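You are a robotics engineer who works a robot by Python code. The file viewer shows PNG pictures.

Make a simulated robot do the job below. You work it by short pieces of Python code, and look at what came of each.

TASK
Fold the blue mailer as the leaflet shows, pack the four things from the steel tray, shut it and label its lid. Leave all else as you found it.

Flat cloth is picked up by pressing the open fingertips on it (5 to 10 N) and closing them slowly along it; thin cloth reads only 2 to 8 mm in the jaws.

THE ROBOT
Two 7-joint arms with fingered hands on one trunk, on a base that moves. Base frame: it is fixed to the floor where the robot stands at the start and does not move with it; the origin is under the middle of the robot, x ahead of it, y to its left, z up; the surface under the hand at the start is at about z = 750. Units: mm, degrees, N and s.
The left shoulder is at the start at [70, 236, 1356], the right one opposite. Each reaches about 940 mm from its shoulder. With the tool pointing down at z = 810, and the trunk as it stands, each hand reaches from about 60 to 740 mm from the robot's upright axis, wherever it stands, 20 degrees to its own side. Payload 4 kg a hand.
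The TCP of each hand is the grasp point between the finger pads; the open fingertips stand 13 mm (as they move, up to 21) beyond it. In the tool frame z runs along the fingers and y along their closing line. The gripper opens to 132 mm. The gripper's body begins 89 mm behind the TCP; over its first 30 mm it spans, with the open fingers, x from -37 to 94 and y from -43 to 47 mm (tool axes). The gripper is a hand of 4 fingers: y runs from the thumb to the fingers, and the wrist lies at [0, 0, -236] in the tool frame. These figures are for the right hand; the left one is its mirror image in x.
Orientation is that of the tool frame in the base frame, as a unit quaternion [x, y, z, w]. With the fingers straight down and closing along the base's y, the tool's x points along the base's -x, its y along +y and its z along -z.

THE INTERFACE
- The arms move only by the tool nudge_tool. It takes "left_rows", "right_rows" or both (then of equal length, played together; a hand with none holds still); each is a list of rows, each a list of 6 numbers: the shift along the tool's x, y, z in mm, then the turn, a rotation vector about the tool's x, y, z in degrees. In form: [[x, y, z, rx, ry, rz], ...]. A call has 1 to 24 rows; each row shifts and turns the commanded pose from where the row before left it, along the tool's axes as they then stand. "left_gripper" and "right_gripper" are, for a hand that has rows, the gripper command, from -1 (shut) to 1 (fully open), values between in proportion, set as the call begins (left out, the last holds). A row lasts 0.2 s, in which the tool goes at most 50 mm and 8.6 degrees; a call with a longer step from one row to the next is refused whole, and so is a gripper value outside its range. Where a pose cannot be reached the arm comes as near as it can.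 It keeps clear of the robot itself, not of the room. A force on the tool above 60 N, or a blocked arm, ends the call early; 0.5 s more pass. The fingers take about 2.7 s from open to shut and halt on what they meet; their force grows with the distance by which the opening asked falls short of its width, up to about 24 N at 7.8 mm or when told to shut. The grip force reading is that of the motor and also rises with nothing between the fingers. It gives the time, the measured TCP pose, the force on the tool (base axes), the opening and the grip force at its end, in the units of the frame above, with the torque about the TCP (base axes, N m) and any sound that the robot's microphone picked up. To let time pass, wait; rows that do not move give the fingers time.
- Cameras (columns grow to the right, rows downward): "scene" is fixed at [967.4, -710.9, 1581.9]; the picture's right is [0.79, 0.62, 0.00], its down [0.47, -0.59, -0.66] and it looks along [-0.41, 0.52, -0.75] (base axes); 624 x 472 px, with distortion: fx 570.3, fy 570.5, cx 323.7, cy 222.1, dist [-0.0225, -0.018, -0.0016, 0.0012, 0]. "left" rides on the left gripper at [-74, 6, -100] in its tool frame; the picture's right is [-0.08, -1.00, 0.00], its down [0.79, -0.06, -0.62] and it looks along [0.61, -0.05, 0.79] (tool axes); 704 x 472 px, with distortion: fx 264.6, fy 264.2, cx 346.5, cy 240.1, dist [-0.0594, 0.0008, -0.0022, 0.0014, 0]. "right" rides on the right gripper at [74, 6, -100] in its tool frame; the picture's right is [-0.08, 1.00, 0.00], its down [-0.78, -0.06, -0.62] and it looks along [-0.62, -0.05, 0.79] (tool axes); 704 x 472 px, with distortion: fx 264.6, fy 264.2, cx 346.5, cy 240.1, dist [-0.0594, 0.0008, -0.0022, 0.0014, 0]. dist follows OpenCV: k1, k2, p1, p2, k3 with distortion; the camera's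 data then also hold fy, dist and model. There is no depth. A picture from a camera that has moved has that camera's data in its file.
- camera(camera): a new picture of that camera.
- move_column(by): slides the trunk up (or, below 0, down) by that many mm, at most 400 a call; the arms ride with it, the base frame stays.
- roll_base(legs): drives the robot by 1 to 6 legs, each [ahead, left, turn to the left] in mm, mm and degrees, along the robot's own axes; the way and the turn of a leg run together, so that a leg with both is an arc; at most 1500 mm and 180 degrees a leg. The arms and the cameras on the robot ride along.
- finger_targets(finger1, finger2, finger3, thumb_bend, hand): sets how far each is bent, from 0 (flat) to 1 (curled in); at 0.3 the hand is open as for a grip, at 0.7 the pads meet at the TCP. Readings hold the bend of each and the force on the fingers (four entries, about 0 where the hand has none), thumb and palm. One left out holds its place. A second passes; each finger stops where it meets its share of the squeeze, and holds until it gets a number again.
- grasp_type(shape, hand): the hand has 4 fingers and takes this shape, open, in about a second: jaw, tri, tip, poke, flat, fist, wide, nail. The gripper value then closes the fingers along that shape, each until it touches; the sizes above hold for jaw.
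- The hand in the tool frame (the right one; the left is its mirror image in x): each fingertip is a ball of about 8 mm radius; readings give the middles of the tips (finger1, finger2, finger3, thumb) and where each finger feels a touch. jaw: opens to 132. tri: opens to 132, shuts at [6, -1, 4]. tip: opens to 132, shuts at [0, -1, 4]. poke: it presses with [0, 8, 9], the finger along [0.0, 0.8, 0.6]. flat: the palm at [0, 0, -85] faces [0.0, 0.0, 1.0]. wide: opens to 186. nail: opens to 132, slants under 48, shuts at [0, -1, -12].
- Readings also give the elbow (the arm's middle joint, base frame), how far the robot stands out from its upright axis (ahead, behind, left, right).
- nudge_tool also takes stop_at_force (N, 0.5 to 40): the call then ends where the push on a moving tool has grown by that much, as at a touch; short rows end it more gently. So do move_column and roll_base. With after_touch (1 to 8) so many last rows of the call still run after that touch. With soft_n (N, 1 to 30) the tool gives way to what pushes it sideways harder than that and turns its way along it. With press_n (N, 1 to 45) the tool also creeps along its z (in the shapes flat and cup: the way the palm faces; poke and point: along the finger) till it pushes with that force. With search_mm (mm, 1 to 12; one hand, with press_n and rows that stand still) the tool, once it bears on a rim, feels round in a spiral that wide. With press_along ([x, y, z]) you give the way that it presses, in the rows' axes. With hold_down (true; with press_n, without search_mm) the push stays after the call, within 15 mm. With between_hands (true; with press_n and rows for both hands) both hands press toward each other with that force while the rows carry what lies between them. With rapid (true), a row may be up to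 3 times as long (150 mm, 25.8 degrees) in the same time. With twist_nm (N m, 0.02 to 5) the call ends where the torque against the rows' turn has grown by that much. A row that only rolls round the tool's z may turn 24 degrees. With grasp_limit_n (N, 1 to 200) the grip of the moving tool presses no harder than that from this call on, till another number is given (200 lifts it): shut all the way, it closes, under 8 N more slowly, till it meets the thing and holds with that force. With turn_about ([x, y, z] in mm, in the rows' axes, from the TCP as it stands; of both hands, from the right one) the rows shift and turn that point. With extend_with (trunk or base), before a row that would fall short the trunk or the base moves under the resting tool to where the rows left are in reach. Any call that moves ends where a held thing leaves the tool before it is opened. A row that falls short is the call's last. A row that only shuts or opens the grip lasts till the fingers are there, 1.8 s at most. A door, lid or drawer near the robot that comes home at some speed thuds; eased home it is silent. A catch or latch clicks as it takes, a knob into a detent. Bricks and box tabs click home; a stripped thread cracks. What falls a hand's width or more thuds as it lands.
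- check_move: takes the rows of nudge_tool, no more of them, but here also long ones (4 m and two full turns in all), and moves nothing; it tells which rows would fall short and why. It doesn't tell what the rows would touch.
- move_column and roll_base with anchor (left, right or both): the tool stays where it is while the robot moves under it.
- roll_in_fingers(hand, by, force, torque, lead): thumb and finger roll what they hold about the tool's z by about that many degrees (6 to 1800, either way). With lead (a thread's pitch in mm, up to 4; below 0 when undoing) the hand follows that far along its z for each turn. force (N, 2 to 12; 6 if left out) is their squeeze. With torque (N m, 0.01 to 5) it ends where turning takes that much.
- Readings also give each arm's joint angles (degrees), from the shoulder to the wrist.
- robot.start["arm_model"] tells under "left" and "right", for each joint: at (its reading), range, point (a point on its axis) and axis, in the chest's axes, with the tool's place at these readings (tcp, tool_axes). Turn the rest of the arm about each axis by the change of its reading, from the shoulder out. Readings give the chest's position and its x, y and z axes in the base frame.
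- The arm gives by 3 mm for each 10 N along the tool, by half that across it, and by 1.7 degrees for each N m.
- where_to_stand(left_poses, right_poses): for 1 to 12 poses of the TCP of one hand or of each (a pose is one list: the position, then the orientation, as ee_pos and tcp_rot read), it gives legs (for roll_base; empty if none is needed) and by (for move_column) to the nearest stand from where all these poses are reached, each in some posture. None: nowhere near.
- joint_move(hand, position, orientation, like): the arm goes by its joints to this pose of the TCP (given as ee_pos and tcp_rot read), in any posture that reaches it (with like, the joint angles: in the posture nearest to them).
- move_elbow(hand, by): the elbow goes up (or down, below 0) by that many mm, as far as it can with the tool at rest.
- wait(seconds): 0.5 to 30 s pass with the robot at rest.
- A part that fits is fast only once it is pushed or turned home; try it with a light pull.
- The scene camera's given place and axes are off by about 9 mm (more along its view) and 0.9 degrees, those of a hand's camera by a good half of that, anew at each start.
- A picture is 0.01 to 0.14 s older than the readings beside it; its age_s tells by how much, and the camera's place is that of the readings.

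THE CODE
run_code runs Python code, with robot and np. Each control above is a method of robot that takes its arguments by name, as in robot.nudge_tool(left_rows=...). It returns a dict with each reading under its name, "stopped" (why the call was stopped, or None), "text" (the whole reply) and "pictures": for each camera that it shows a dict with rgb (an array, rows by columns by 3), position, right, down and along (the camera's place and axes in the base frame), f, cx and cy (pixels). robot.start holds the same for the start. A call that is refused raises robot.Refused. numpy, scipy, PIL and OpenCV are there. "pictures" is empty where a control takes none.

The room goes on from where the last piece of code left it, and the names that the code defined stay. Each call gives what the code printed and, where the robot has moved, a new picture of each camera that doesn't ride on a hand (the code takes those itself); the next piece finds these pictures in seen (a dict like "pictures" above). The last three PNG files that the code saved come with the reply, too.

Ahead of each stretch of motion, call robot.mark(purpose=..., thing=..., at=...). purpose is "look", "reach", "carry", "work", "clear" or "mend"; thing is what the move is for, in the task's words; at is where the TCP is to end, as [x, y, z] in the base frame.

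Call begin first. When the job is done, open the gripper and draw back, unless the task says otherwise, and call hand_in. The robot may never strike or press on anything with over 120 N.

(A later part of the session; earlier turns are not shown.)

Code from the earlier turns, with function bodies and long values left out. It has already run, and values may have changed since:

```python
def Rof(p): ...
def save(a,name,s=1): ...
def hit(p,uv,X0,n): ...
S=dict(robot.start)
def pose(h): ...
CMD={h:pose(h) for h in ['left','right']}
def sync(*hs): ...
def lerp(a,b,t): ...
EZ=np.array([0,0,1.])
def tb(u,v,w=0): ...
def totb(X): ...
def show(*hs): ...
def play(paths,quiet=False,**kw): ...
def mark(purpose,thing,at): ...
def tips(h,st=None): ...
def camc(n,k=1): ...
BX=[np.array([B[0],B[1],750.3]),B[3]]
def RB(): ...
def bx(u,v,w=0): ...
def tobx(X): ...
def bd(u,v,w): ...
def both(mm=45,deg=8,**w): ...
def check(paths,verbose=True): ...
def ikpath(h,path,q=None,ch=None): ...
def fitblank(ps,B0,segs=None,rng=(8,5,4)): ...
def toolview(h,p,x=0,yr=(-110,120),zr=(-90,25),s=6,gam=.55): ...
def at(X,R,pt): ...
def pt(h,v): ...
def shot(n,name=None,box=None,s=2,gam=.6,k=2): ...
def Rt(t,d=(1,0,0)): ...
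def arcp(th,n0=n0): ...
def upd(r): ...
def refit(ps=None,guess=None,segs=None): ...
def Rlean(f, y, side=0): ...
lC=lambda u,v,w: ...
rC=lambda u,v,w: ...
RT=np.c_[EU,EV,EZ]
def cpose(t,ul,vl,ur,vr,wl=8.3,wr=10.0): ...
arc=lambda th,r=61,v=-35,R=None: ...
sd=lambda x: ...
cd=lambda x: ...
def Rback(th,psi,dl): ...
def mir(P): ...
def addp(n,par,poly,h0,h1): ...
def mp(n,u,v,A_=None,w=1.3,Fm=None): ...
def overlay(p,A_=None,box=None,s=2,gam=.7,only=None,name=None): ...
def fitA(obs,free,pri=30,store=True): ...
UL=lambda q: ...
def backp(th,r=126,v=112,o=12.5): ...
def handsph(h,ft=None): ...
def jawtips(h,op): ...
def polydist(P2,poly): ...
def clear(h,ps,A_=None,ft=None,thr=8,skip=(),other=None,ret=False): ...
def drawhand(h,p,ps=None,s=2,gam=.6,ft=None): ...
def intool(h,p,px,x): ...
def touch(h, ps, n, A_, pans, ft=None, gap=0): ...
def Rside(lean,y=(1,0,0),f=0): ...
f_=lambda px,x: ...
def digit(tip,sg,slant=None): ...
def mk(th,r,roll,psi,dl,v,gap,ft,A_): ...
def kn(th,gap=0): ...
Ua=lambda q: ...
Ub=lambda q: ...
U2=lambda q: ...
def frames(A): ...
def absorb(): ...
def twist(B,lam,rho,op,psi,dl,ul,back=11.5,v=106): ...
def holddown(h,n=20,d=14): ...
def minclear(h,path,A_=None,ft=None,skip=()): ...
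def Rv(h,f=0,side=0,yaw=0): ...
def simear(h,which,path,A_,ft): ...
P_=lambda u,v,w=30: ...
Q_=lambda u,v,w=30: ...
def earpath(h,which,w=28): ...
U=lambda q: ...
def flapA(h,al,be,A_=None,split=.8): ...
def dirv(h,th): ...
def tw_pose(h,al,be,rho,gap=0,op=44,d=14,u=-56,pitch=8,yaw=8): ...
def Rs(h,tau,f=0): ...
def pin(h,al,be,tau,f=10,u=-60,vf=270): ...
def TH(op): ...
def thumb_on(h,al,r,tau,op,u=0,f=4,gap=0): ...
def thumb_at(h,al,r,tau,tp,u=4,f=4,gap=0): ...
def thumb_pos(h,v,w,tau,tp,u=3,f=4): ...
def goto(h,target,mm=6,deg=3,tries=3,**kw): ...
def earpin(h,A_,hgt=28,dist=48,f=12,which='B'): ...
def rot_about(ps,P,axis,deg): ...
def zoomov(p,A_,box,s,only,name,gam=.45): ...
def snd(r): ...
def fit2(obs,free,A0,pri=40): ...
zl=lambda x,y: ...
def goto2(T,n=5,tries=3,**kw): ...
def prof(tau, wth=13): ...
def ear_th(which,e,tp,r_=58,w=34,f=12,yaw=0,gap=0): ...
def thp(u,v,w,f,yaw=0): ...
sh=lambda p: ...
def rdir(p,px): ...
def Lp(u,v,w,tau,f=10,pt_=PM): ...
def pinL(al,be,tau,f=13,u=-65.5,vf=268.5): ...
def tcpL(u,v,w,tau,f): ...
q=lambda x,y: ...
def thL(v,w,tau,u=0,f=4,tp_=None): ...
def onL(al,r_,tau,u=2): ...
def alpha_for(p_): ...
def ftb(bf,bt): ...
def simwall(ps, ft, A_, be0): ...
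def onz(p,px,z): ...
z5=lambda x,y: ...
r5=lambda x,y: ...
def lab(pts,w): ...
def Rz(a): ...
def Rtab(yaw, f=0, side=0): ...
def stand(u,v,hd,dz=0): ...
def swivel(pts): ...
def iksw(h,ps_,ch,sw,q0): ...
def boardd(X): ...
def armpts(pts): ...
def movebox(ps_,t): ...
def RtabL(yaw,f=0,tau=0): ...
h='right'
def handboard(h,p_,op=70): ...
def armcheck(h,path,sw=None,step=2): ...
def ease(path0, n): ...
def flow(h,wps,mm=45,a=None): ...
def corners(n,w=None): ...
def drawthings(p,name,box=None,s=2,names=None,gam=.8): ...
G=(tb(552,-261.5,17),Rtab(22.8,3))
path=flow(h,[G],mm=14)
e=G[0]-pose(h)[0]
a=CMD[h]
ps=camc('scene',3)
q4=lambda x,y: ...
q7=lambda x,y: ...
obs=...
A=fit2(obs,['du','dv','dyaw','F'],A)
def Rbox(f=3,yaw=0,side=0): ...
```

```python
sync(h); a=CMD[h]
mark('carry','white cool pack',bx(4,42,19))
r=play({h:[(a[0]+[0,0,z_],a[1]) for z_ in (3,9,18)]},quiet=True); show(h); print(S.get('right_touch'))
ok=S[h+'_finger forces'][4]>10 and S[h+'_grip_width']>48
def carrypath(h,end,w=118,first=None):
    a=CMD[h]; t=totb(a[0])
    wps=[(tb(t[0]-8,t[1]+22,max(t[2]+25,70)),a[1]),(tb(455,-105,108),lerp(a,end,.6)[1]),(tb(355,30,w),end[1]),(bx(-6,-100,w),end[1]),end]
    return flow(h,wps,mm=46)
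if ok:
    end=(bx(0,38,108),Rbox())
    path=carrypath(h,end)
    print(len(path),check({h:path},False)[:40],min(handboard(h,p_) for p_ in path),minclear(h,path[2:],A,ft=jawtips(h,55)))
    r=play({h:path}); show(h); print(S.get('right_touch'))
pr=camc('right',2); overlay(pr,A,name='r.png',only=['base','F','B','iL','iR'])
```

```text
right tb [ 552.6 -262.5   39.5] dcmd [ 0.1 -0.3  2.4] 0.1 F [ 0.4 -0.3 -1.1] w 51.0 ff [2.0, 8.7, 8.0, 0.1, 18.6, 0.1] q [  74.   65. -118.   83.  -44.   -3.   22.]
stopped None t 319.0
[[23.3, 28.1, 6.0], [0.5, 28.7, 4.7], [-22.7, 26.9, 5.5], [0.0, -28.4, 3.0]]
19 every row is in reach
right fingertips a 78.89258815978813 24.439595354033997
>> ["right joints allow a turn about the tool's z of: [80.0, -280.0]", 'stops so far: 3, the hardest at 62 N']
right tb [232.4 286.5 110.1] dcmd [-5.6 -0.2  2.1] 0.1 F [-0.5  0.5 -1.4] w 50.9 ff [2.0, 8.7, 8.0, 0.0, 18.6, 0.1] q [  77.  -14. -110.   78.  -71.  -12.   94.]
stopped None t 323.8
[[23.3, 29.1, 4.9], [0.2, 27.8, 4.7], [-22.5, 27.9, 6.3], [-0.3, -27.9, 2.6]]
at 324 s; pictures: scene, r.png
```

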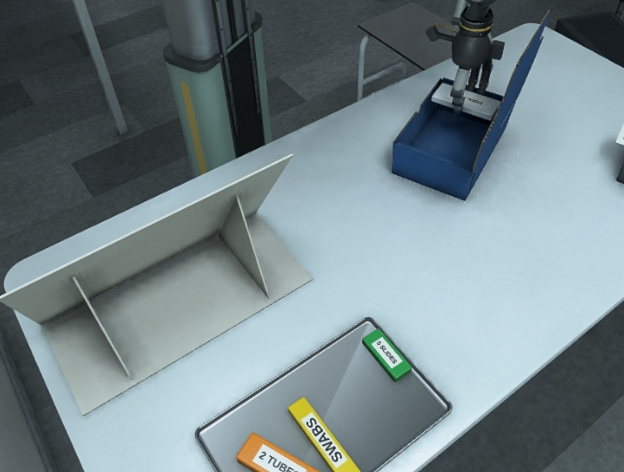

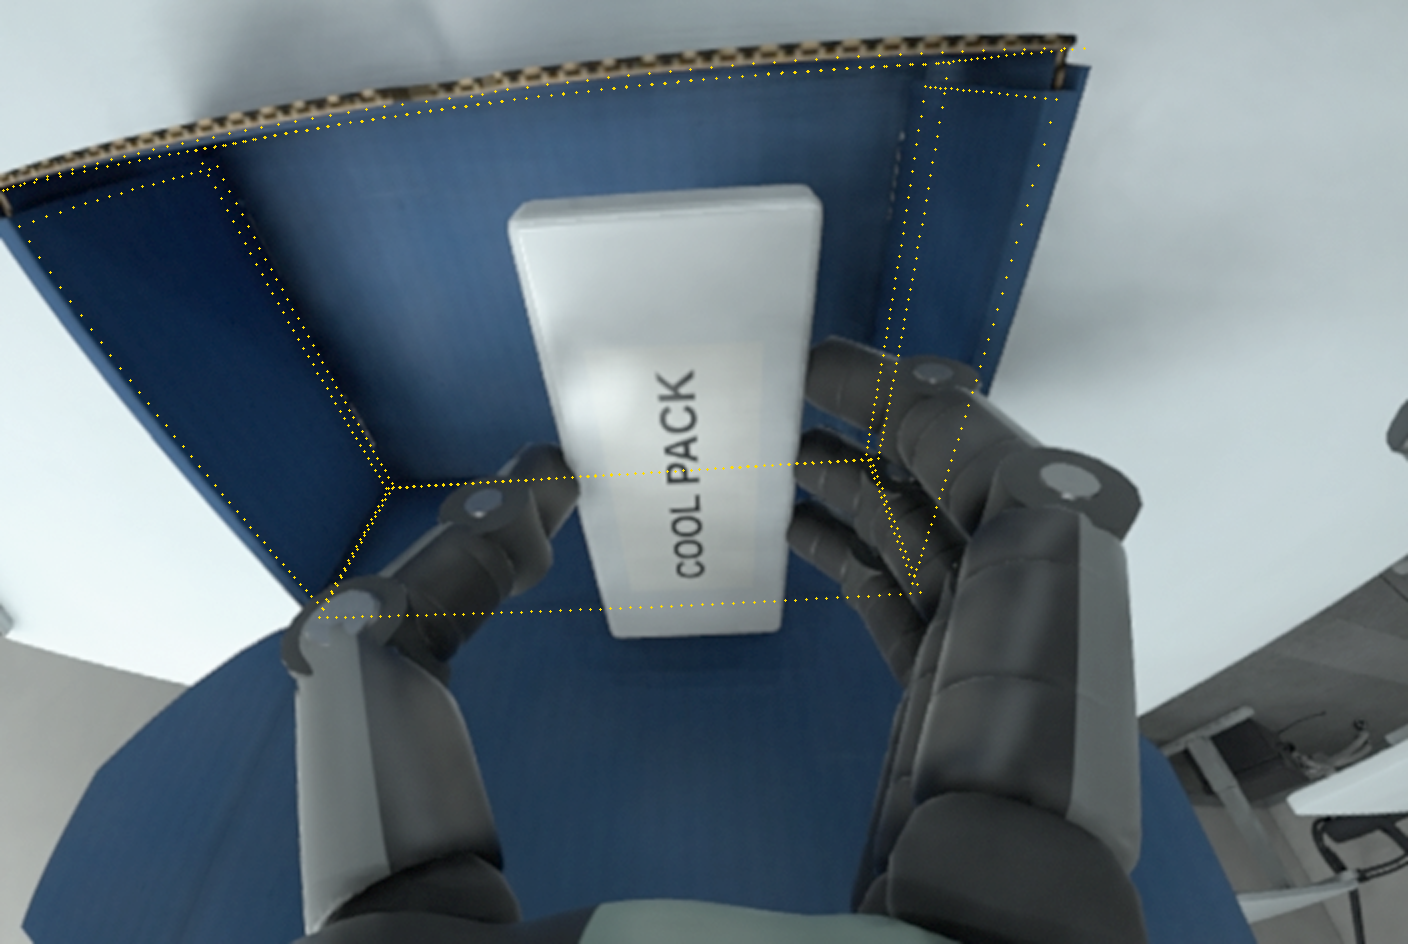

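```python
def intool_(p,px,z):
    P_,R_=pose(h); X=hit(p,px,P_+R_@np.array([0,0,z]),bd(0,0,1)); return X
C=np.array([tobx(intool_(pr,q(*p_),2)) for p_ in [(508,222),(822,205),(780,630),(612,637)]]); print(C.round(0),tobx(pose(h)[0]))
c=C.mean(0); d=(C[2]+C[3]-C[0]-C[1]); yaw=np.degrees(np.arctan2(d[1],d[0])); off=c-tobx(pose(h)[0]); print(off,yaw)
sync(h)
tgt=(bx(3-off[0],42-off[1],27),Rbox(3,-yaw))
mid=(bx(2-off[0],41-off[1],75),Rbox(3,-yaw))
r=play({h:flow(h,[mid,tgt],mm=24)}); show(h); print(tobx(pose(h)[0]))
a=CMD[h]; e=tgt[0]-pose(h)[0]; e[2]=0
r=play({h:[(a[0]+e*min(1,i/2)-[0,0,3*i],a[1]) for i in range(1,6)]},stop_at_force=2.5); show(h); print(tobx(pose(h)[0]),S.get('right_touch'))
pr=camc('right',2); overlay(pr,A,name='r.png',only=['base','F','B','iL','iR'])
```

```text
[[-68.  15. 108.]
 [-66.  68. 108.]
 [ 59.  65. 108.]
 [ 59.  10. 108.]] [ -5.2  40.1 110.1]
[ 1.3 -0.9 -2. ] -1.7341018156261097
>> ["right joints allow a turn about the tool's z of: [120.0, -260.0]", 'stops so far: 3, the hardest at 62 N']
right tb [241.3 291.1  24.3] dcmd [ 3.7 -0.7 -2.7] 0.2 F [-0.1 -1.2 -1.2] w 50.9 ff [2.0, 8.7, 7.9, 0.0, 18.6, 0.0] q [  68.  -17. -117.   64.  -62.  -13.   83.]
stopped None t 325.2
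[ 4.8 40.7 24.3]
>> ["right joints allow a turn about the tool's z of: [130.0, -260.0]", 'stops so far: 3, the hardest at 62 N', "stopped in row 4 (right hand): the force on the tool changed by as much as was asked; the commanded pose now lies on the row's line, as far along as the tool got"]
right tb [236.3 291.6  16.9] dcmd [0. 0. 0.] 0.0 F [-0.6  0.4  0. ] w 50.8 ff [2.3, 8.8, 8.0, 0.1, 18.7, 0.1] q [  66.  -17. -116.   63.  -63.  -15.   81.]
stopped stopped in row 4 (right hand): the force on the tool changed by as much as was asked; the commanded pose now lies on the row's line, as far along as the tool got t 326.6
[ 0.5 43.1 16.9] [[23.9, 29.1, 5.7], [-0.1, 26.8, 5.0], [-23.1, 26.9, 6.2], [0.4, -28.7, 3.2]]
at 327 s; pictures: scene, r.png
```

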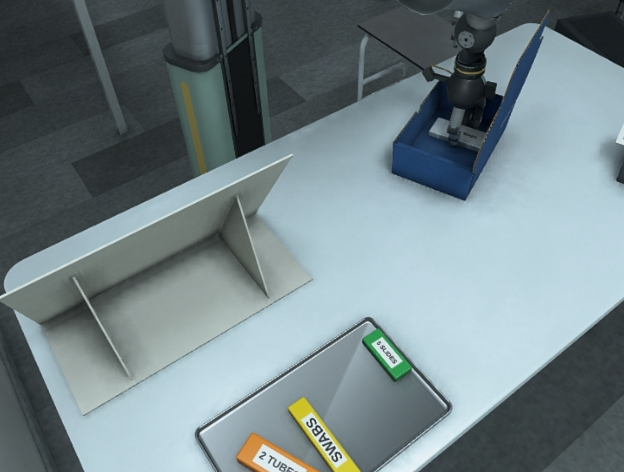

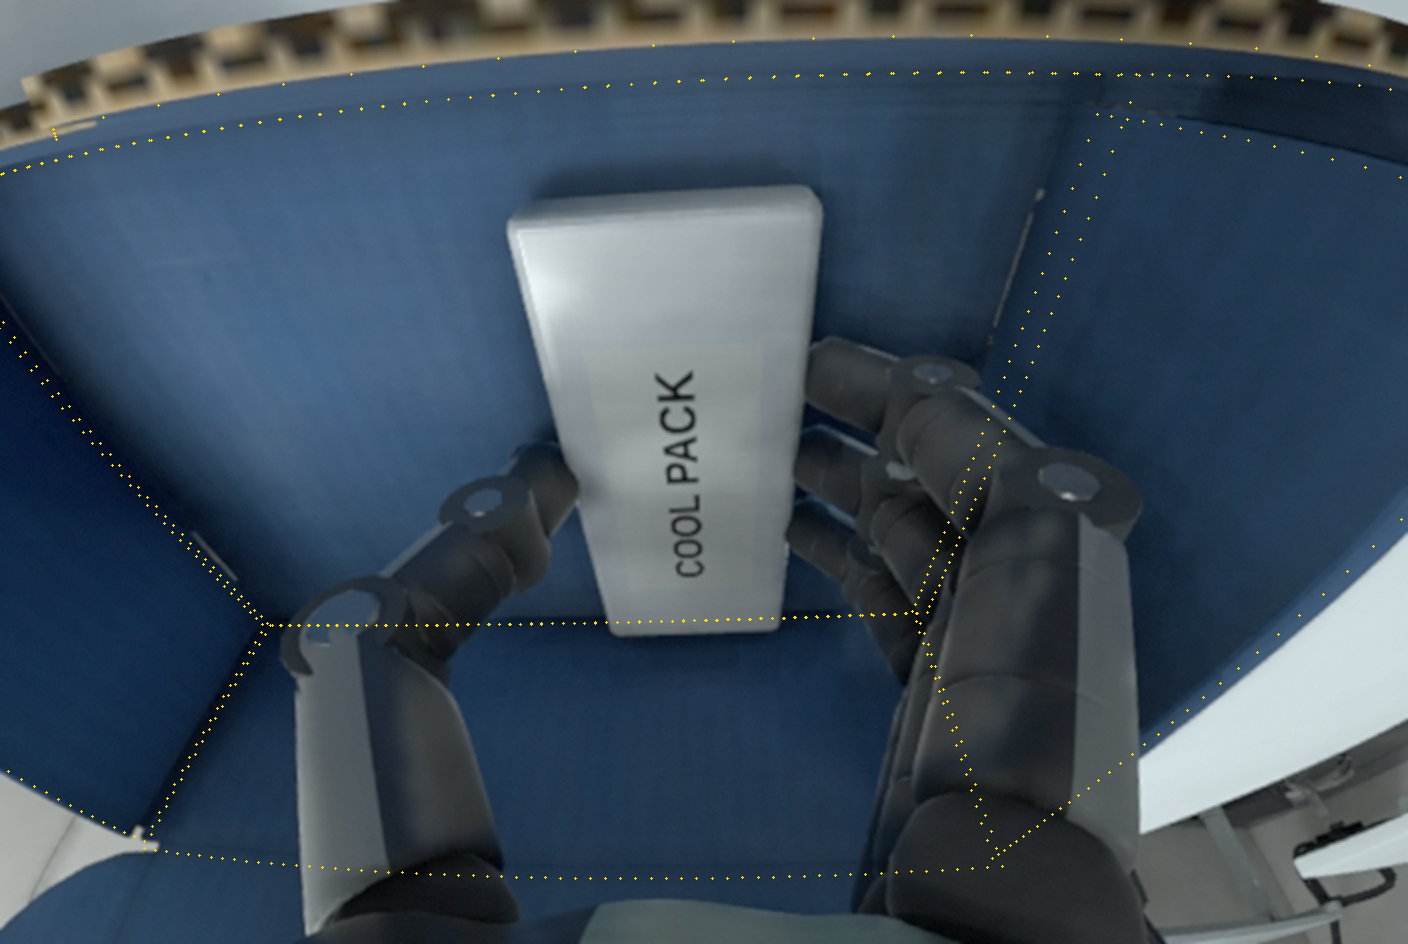

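```python
def release(h,op,thing,wtop=104,dv=-1.5):
    sync(h); a=CMD[h]; w0=tobx(a[0])[2]
    mark('clear',thing,a[0]+[0,0,wtop-w0])
    rows=[(a[0]+bd(0,dv*min(1,i/3),0)+[0,0,z_],a[1]) for i,z_ in enumerate([.2,.4,.8,2,8],1)]
    top=(a[0]+bd(-3,dv*3,0)+[0,0,wtop-w0],a[1])
    r=play({h:rows+flow(h,[top],mm=34,a=rows[-1])},right_gripper=op/66-1,quiet=True)
    if r['stopped']:
        print(r['stopped'])
        if 'left the tool' in r['stopped']: r=play({h:flow(h,[top],mm=34)},right_gripper=op/66-1,quiet=True)
    return r
def backpath(h,end):
    a=CMD[h]; t=totb(end[0])
    wps=[(bx(-8,-105,116),a[1]),(tb(355,30,116),a[1]),(tb(462,-110,105),lerp(a,end,.4)[1]),(tb(t[0]-22,t[1]+55,t[2]+14),lerp(a,end,.9)[1]),end]
    return flow(h,wps,mm=48)
r=release(h,64,'white cool pack'); show(h)
pw=camc('right',2); overlay(pw,A,name='w.png',only=['base','F','B','iL','iR'])
if not r['stopped']:
    sync(h)
    path=backpath(h,(tb(592,-339,60),Rtab(0,2)))
    print(len(path),check({h:path},False)[:40],armcheck(h,path,step=3),minclear(h,path,A,ft=jawtips(h,64)))
    mark('reach','yellow swabs',tb(592,-339,18))
    r=play({h:path},right_gripper=43/66-1); show(h); print(totb(S['right_elbow']))
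    pr=camc('right',3); drawthings(pr,'r.png',names=['yellow','orange','green'])
```

```text
right tb [237.9 285.3 106.7] dcmd [ 2.5 -1.   2.7] 0.4 F [ 0.6 -1.2  0. ] w 63.3 ff [0.0, 0.0, 0.0, 0.1, 0.0, 0.1] q [  74.  -12. -107.   78.  -73.  -16.   90.]
stopped None t 329.5
20 every row is in reach
right fingertips a [(np.float64(0.0), 247, 362), (np.float64(0.0), 216, 275), (np.float64(0.0), 147, 175), (np.float64(0.0), 109, 91), (np.float64(0.0), 132, 117), (np.float64(0.0), 135, 174), (np.float64(0.0), 128, 205)] 22.253585185959473
>> ["right joints allow a turn about the tool's z of: [150.0, -210.0]", 'stops so far: 3, the hardest at 62 N']
right tb [ 588.6 -338.6   58.9] dcmd [-3.4  0.4 -1.1] 0.6 F [ 0.6 -0.3  0.3] w 43.2 ff [0.0, 0.1, 0.0, 0.0, 0.0, 0.1] q [  79.   66. -122.   72.  -47.    7.   35.]
stopped None t 334.4
[ 368.1 -405.3  555.1]
at 334 s; pictures: scene, w.png, r.png
```

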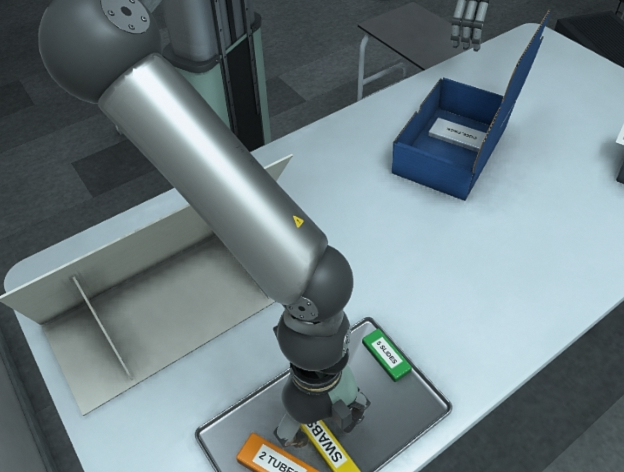

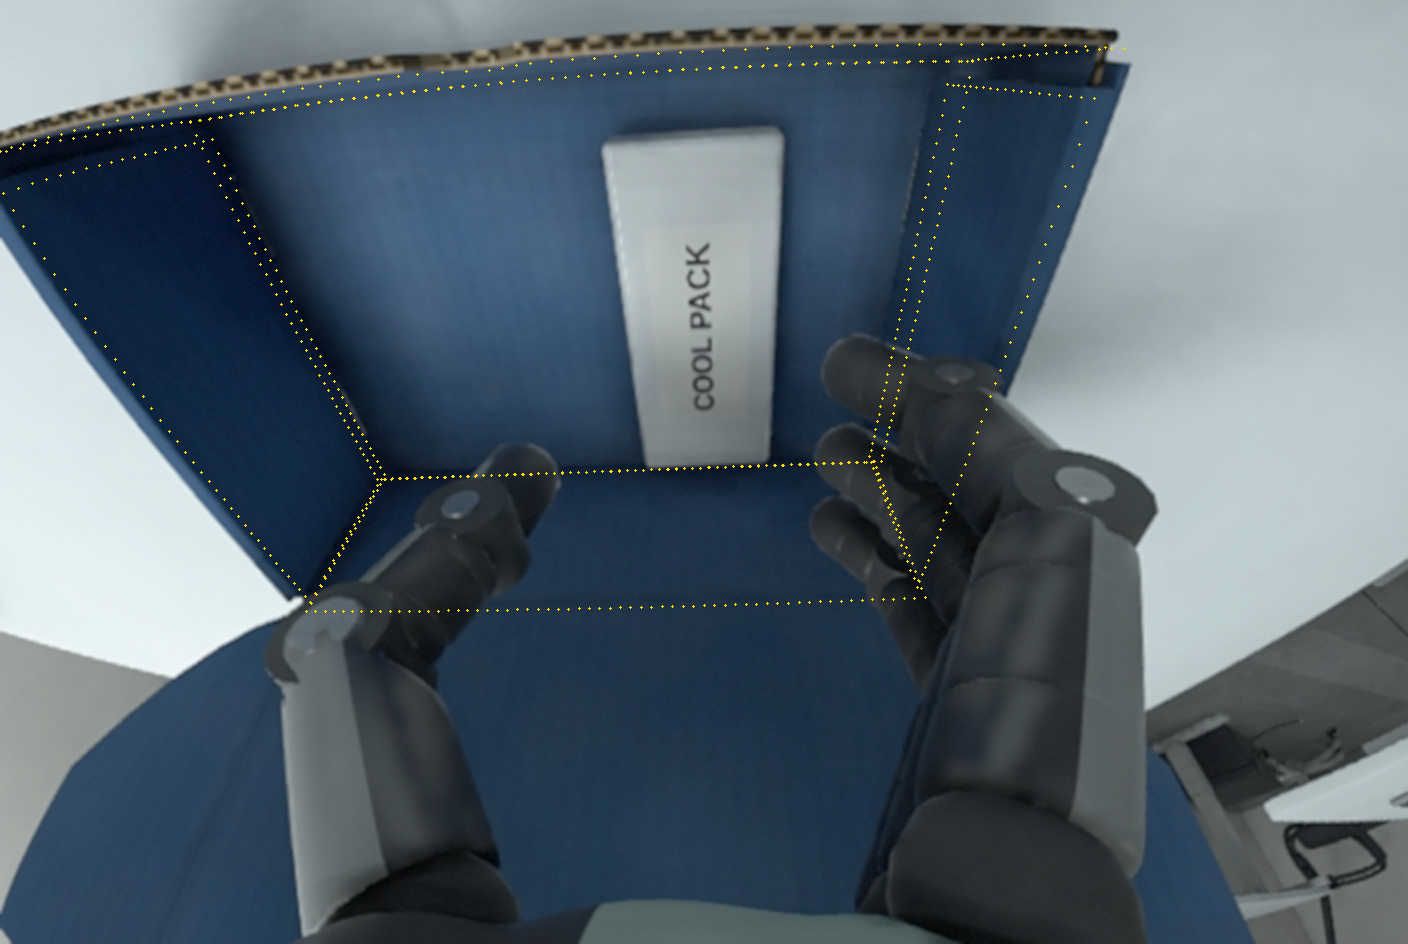

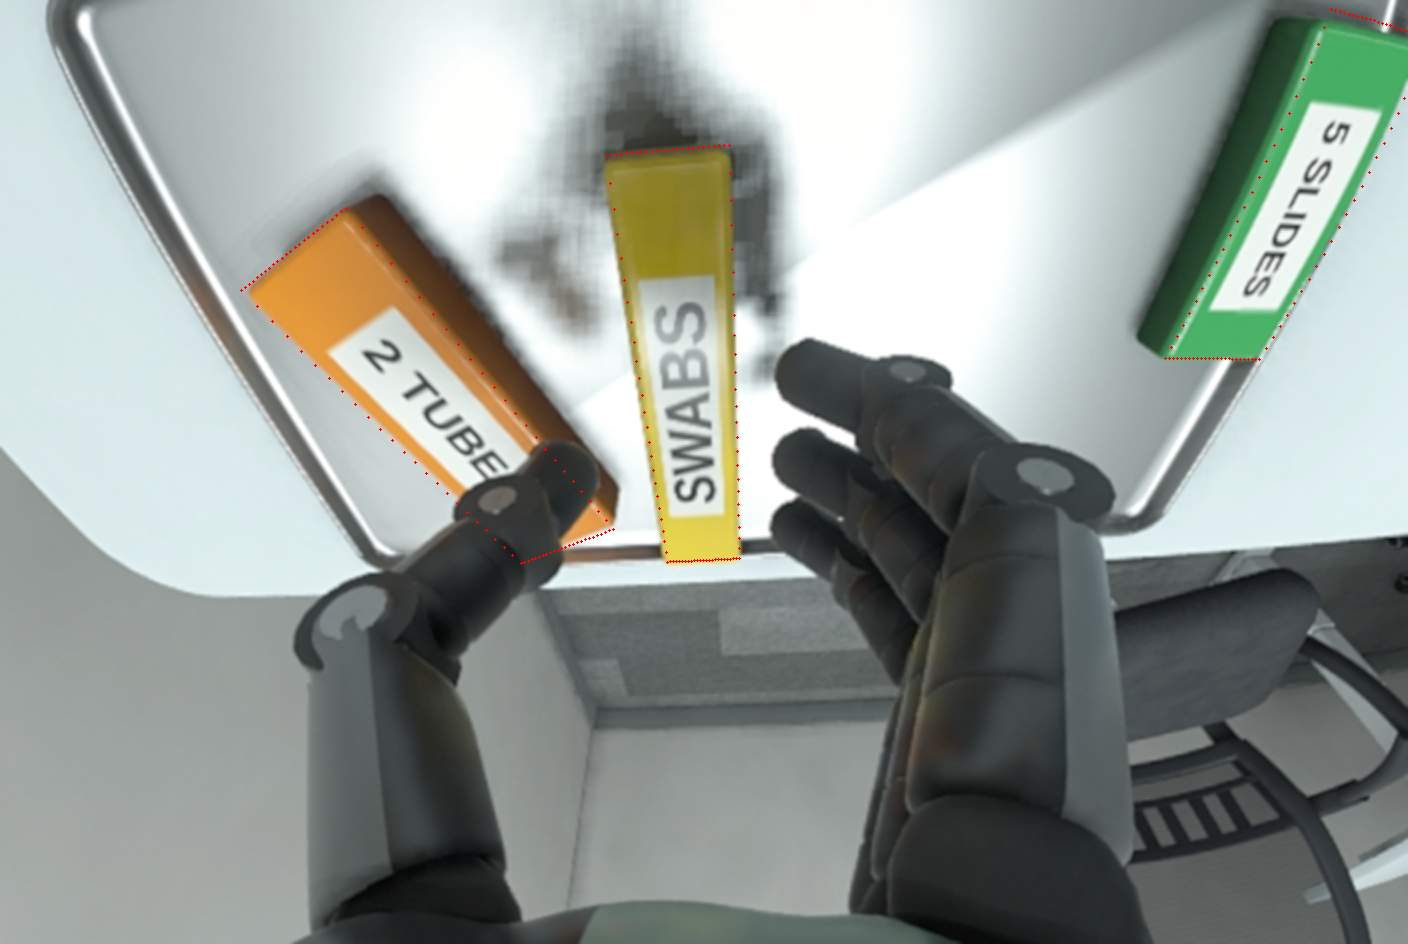

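```python
def grab(h,G,lim=14,mm=13):
    sync(h)
    r=play({h:flow(h,[(G[0]+[0,0,2],G[1])],mm=mm)},quiet=True); show(h)
    e=G[0]-pose(h)[0]; print('err',RT.T@e); ff=S[h+'_finger forces']
    if max(ff[:5])>1.5:
        if S[h+'_contact_force'][2]>4 and e[2]<-4: print('blocked',S.get(h+'_touch')); return False
        e[2]=.8
    tgt=(CMD[h][0]+np.clip(e,-3.5,3.5),CMD[h][1])
    r=play({h:[tgt]*3},**{h+'_gripper':-1},grasp_limit_n=lim,quiet=True)
    if S[h+'_finger forces'][4]<lim*.6: r=play({h:[CMD[h]]},**{h+'_gripper':-1},quiet=True)
    show(h); print(totb(tips(h)),S.get(h+'_touch')); return True
grab(h,(tb(589,-337.5,19),Rtab(0,1)))
pr=shot('right','r.png')
```

```text
right tb [ 589.1 -336.8   20.8] dcmd [ 0.1  0.7 -0.2] 0.5 F [0.6 0.1 0.1] w 43.2 ff [0.0, 0.0, 0.0, 0.0, 0.1, 0.0] q [  73.   62. -122.   66.  -42.    9.   36.]
stopped None t 335.8
err [-0.1 -0.7 -1.8]
right tb [ 589.  -337.    20.6] dcmd [0.1 1.2 1.4] 0.5 F [-0.8 -0.2 -0.5] w 26.4 ff [3.8, 4.1, 4.2, 0.0, 12.2, 0.0] q [  72.   62. -122.   66.  -42.    9.   36.]
stopped None t 337.4
[[ 566.3 -318.    15.1]
 [ 589.2 -317.9   15.9]
 [ 612.7 -318.7   15.7]
 [ 589.2 -360.2   17.6]] [[22.7, 12.3, 5.1], [0.6, 13.2, 4.6], [-22.4, 13.0, 4.3], [0.5, -16.9, 3.0]]
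at 337 s; pictures: scene, r.png
```

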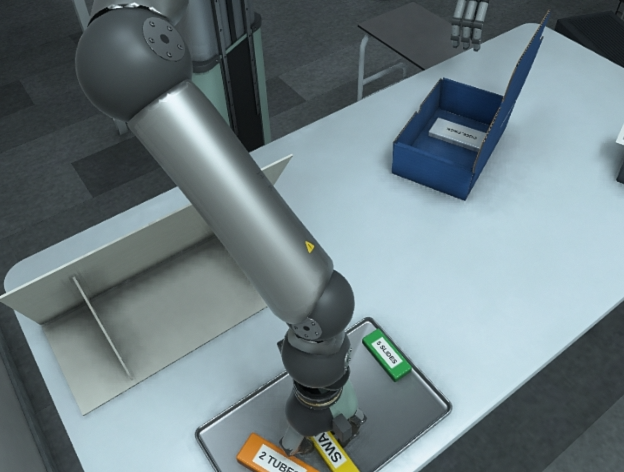

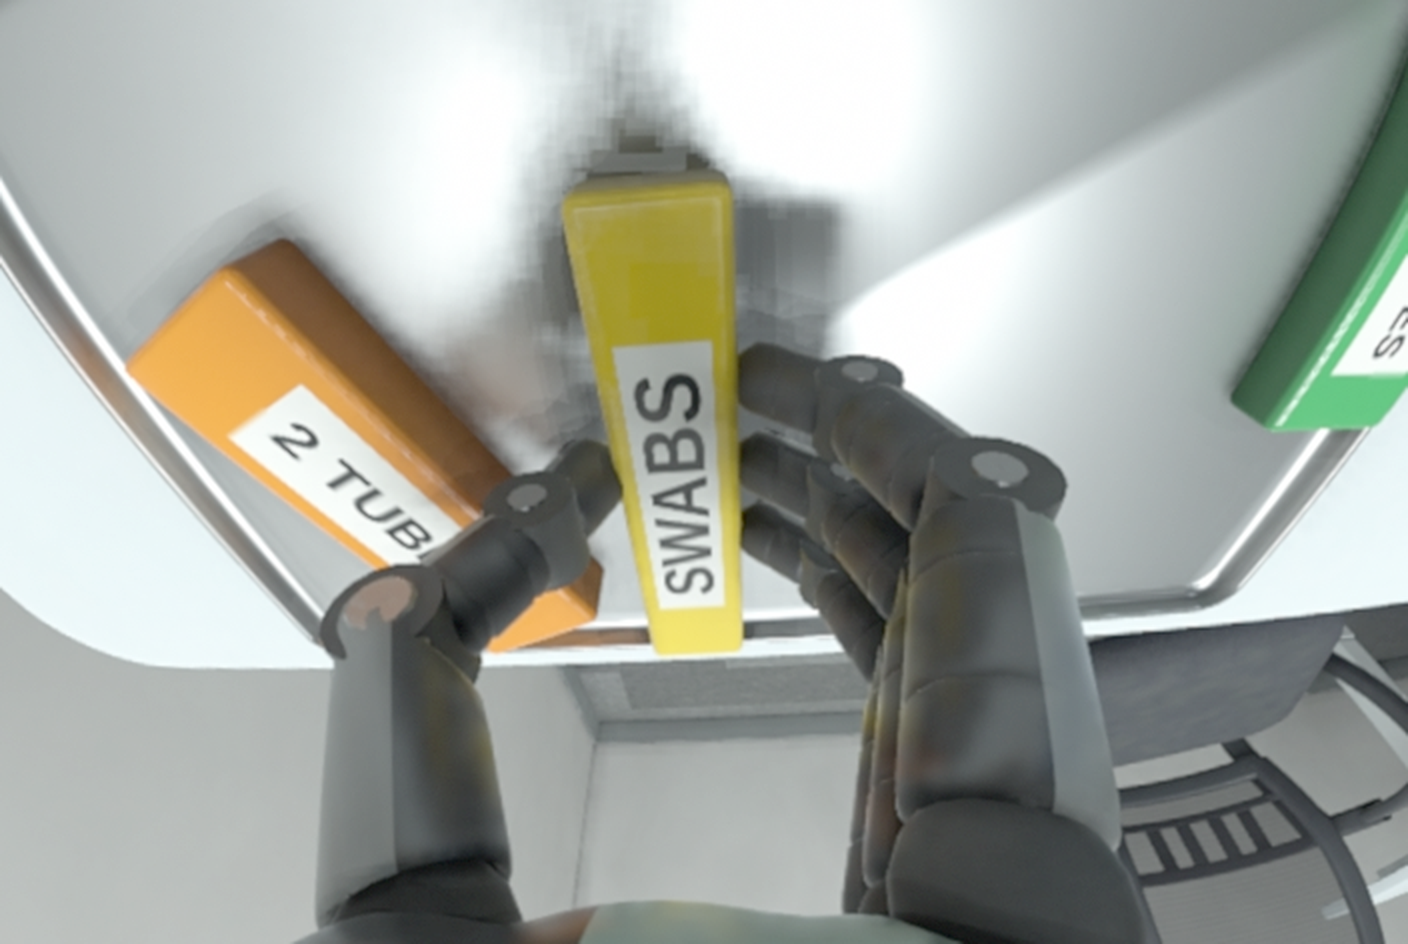

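```python
def lift_carry(h,end,thing,place,wmin,op):
    sync(h); a=CMD[h]; mark('carry',thing,place)
    r=play({h:[(a[0]+[0,0,z_],a[1]) for z_ in (3,9,18)]},quiet=True); print(S[h+'_finger forces'],S[h+'_grip_width'],S.get(h+'_touch'))
    if r['stopped'] or S[h+'_finger forces'][4]<7 or S[h+'_grip_width']<wmin: print('grip?'); return False
    path=carrypath(h,end)
    print(len(path),check({h:path},False)[:40],min(handboard(h,p_) for p_ in path),minclear(h,path[2:],A,ft=jawtips(h,op)))
    r=play({h:path},quiet=True); show(h); return True
lift_carry(h,(bx(-1,43,108),Rbox(1)),'yellow swabs',bx(0,44,32),23,30)
pr=camc('right',2); overlay(pr,A,name='r.png',only=['base','F','B','iL','iR'])
Cw=np.array([tobx(hit(pw,q(*p_),bx(0,0,16.5),EZ)) for p_ in [(602,143),(783,133),(770,460),(646,466)]]); print('white',Cw.round(0))
C=np.array([tobx(intool_(pr,q(*p_),1.5)) for p_ in [(563,203),(732,190),(742,650),(655,654)]]); print(C.round(0),tobx(pose(h)[0]))
```

```text
[4.2, 4.1, 4.2, 0.0, 12.5, 0.1] 26.3 [[23.1, 12.9, 5.3], [0.3, 13.2, 4.6], [-22.7, 12.6, 4.9], [0.3, -16.6, 3.4]]
22 every row is in reach
right fingertips a 85.37828631575351 24.950062006939213
right tb [234.4 289.9 105.6] dcmd [-0.7 -0.9 -2.4] 0.5 F [0.3 1.  0.6] w 26.2 ff [4.1, 3.8, 4.6, 0.0, 12.5, 0.1] q [  76.  -14. -109.   75.  -71.  -10.   90.]
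stopped None t 344.0
white [[-63.  13.  16.]
 [-63.  68.  16.]
 [ 63.  70.  16.]
 [ 64.  14.  16.]]
[[-66.  26. 104.]
 [-66.  55. 104.]
 [ 67.  55. 104.]
 [ 68.  27. 104.]] [ -2.   42.4 105.6]
at 344 s; pictures: scene, r.png
```

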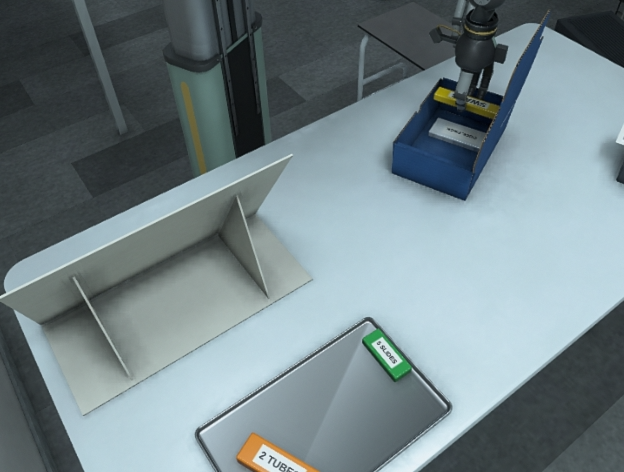

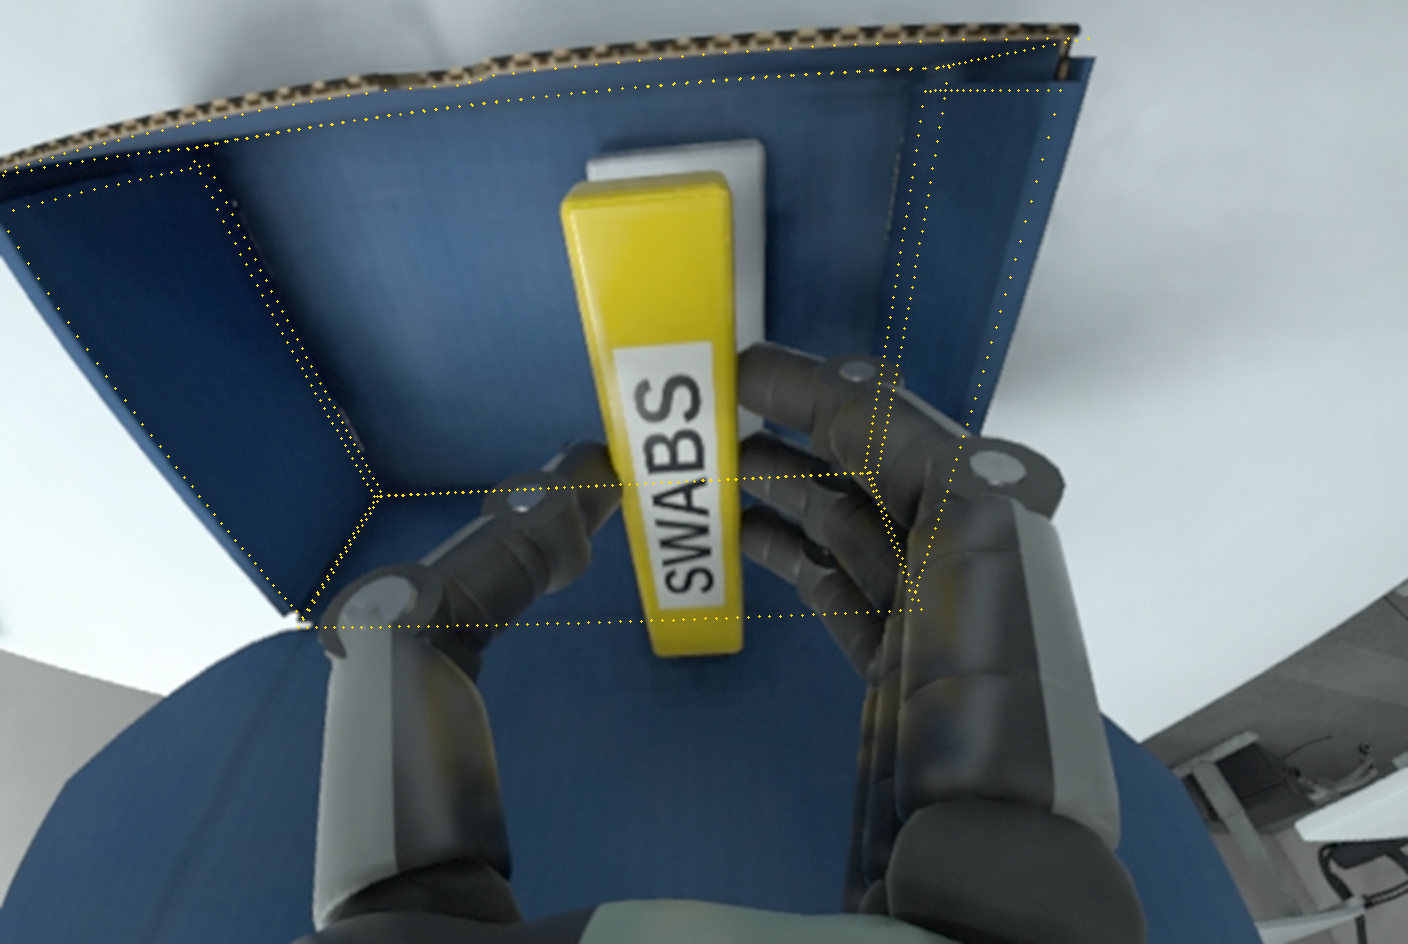

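```python
def setdown(h,cen,off,yaw,wt,f):
    sync(h)
    tgt=(bx(cen[0]-off[0],cen[1]-off[1],wt+9),Rbox(f,-yaw)); mid=(bx(cen[0]-off[0]-2,cen[1]-off[1],78),tgt[1])
    r=play({h:flow(h,[mid,tgt],mm=22)},quiet=True); print(tobx(pose(h)[0]),S[h+'_contact_force'])
    a=CMD[h]; e=tgt[0]-pose(h)[0]; e[2]=0
    r=play({h:[(a[0]+.7*e*min(1,i/2)-[0,0,2.5*i],a[1]) for i in range(1,7)]},stop_at_force=2.2,quiet=True); show(h); print(tobx(pose(h)[0]))
off=C.mean(0)-tobx(pose(h)[0]); print(off)
setdown(h,(4,43),off,0,32,1)
pr=camc('right',4); overlay(pr,A,name='r.png',only=['base','F','B','iL','iR'])
save(((pr['rgb'][20:220,440:640]/255.)**.45*255).astype(np.uint8),'z.png',5)
```

```text
[ 2.5 -1.8 -1.5]
[ 1.1 44.8 40.5] [0.2, -0.1, 0.1]
right tb [236.3 294.9  32.4] dcmd [0. 0. 0.] 0.0 F [ 0.7 -1.   0.3] w 26.1 ff [4.4, 3.5, 5.4, 0.0, 13.3, 0.2] q [  67.  -16. -113.   62.  -65.  -13.   81.]
stopped stopped in row 6 (right hand): the force on the tool changed by as much as was asked; the commanded pose now lies on the row's line, as far along as the tool got t 346.8
[ 1.8 46.2 32.4]
at 347 s; pictures: scene, r.png, z.png
```

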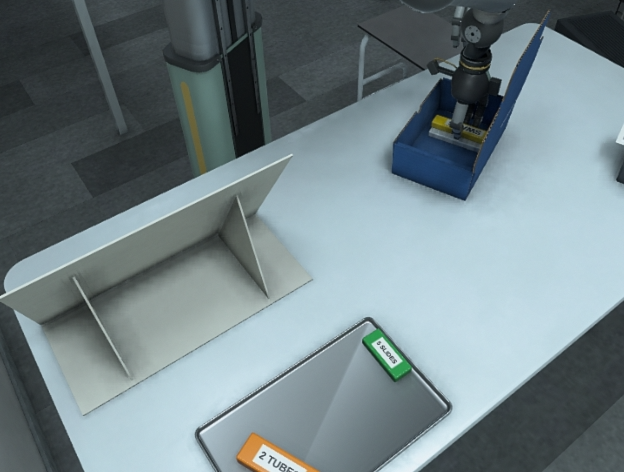

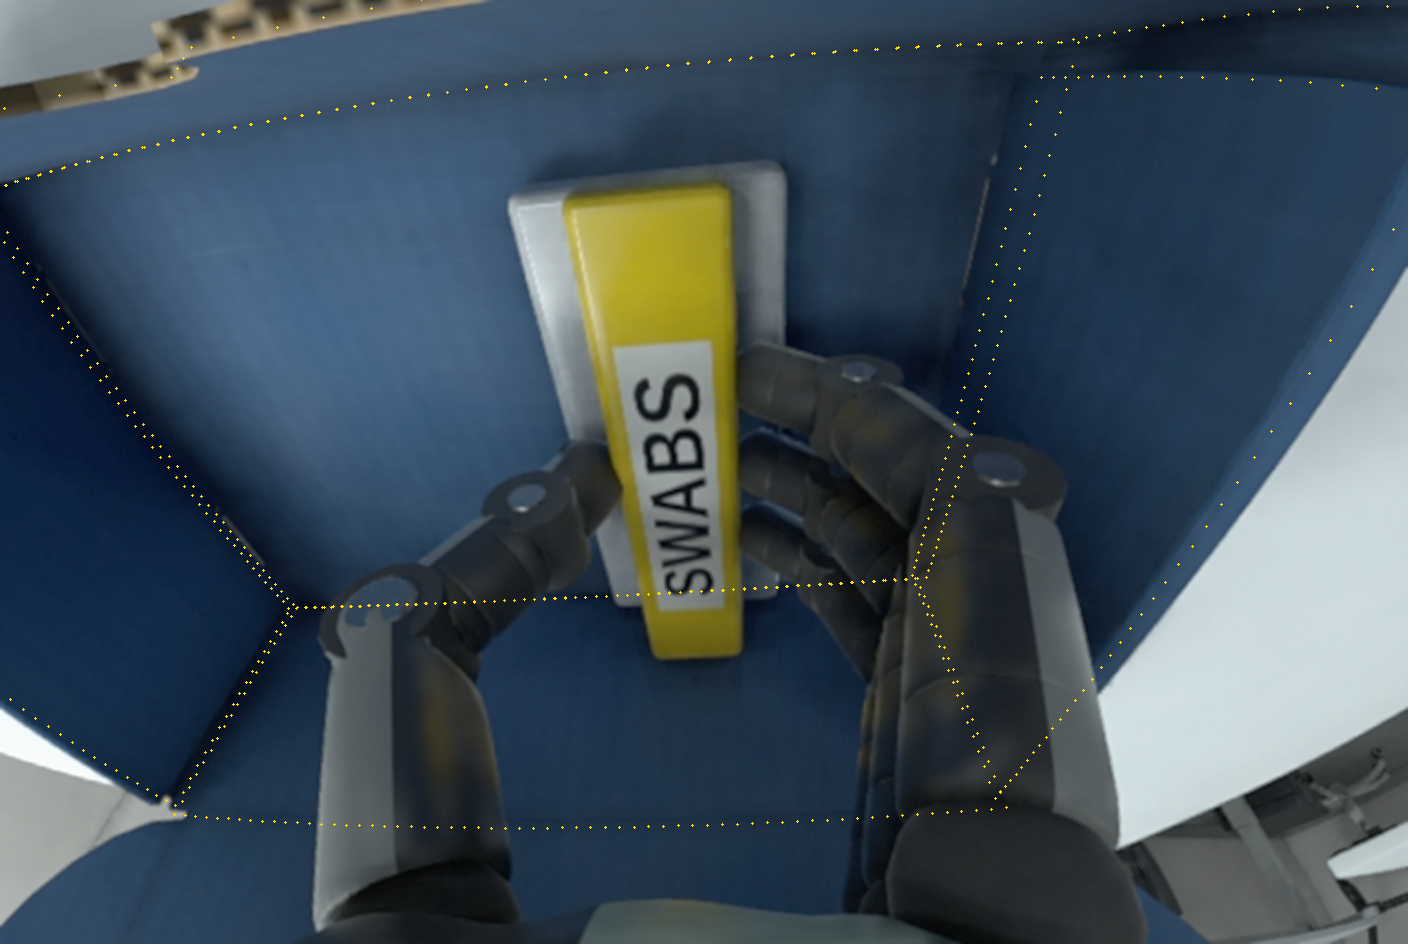

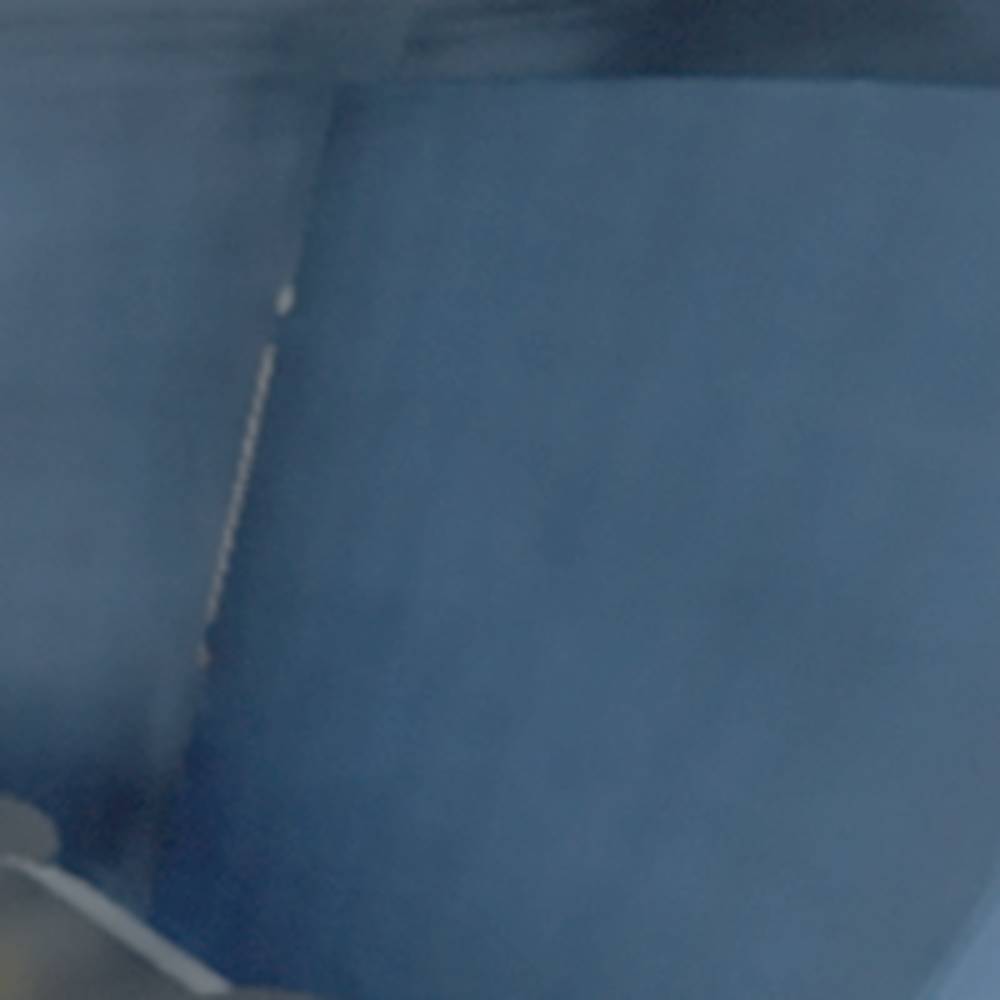

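```python
r=release(h,40,'yellow swabs'); show(h)
pw=camc('right',2); overlay(pw,A,name='w.png',only=['base','F','B','iL','iR'])
if not r['stopped']:
    sync(h)
    path=backpath(h,(tb(589,-410,62),Rtab(22.6,5)))
    print(len(path),check({h:path},False)[:40],armcheck(h,path,step=3),minclear(h,path,A,ft=jawtips(h,58)))
    mark('reach','orange tubes',tb(590,-410,22))
    r=play({h:path},right_gripper=58/66-1); show(h); print(totb(S['right_elbow']))
    pr=camc('right',3); drawthings(pr,'r.png',names=['orange','green'])
```

```text
right tb [234.1 288.1 103.6] dcmd [-1.3 -1.4 -0.4] 0.2 F [-0.4  0.4 -0.5] w 38.9 ff [0.1, 0.0, 0.0, 0.1, 0.0, 0.0] q [  73.  -12. -106.   75.  -73.  -14.   89.]
stopped None t 349.6
22 every row is in reach
right fingertips a [(np.float64(0.0), 249, 387), (np.float64(0.0), 232, 314), (np.float64(0.0), 177, 222), (np.float64(0.0), 121, 120), (np.float64(0.0), 116, 87), (np.float64(0.0), 124, 135), (np.float64(0.0), 119, 174), (np.float64(0.0), 114, 203)] 21.270872447531058
>> ["right joints allow a turn about the tool's z of: [180.0, -180.0]", 'stops so far: 3, the hardest at 62 N']
right tb [ 591.6 -410.3   65.1] dcmd [ 2.6 -0.3  3.1] 0.2 F [-1.   0.3 -0.1] w 56.7 ff [0.0, 0.0, 0.0, 0.0, 0.0, 0.1] q [  75.   73. -120.   68.  -42.   11.    4.]
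stopped None t 355.0
[ 341.5 -434.8  561. ]
at 355 s; pictures: scene, w.png, r.png
```

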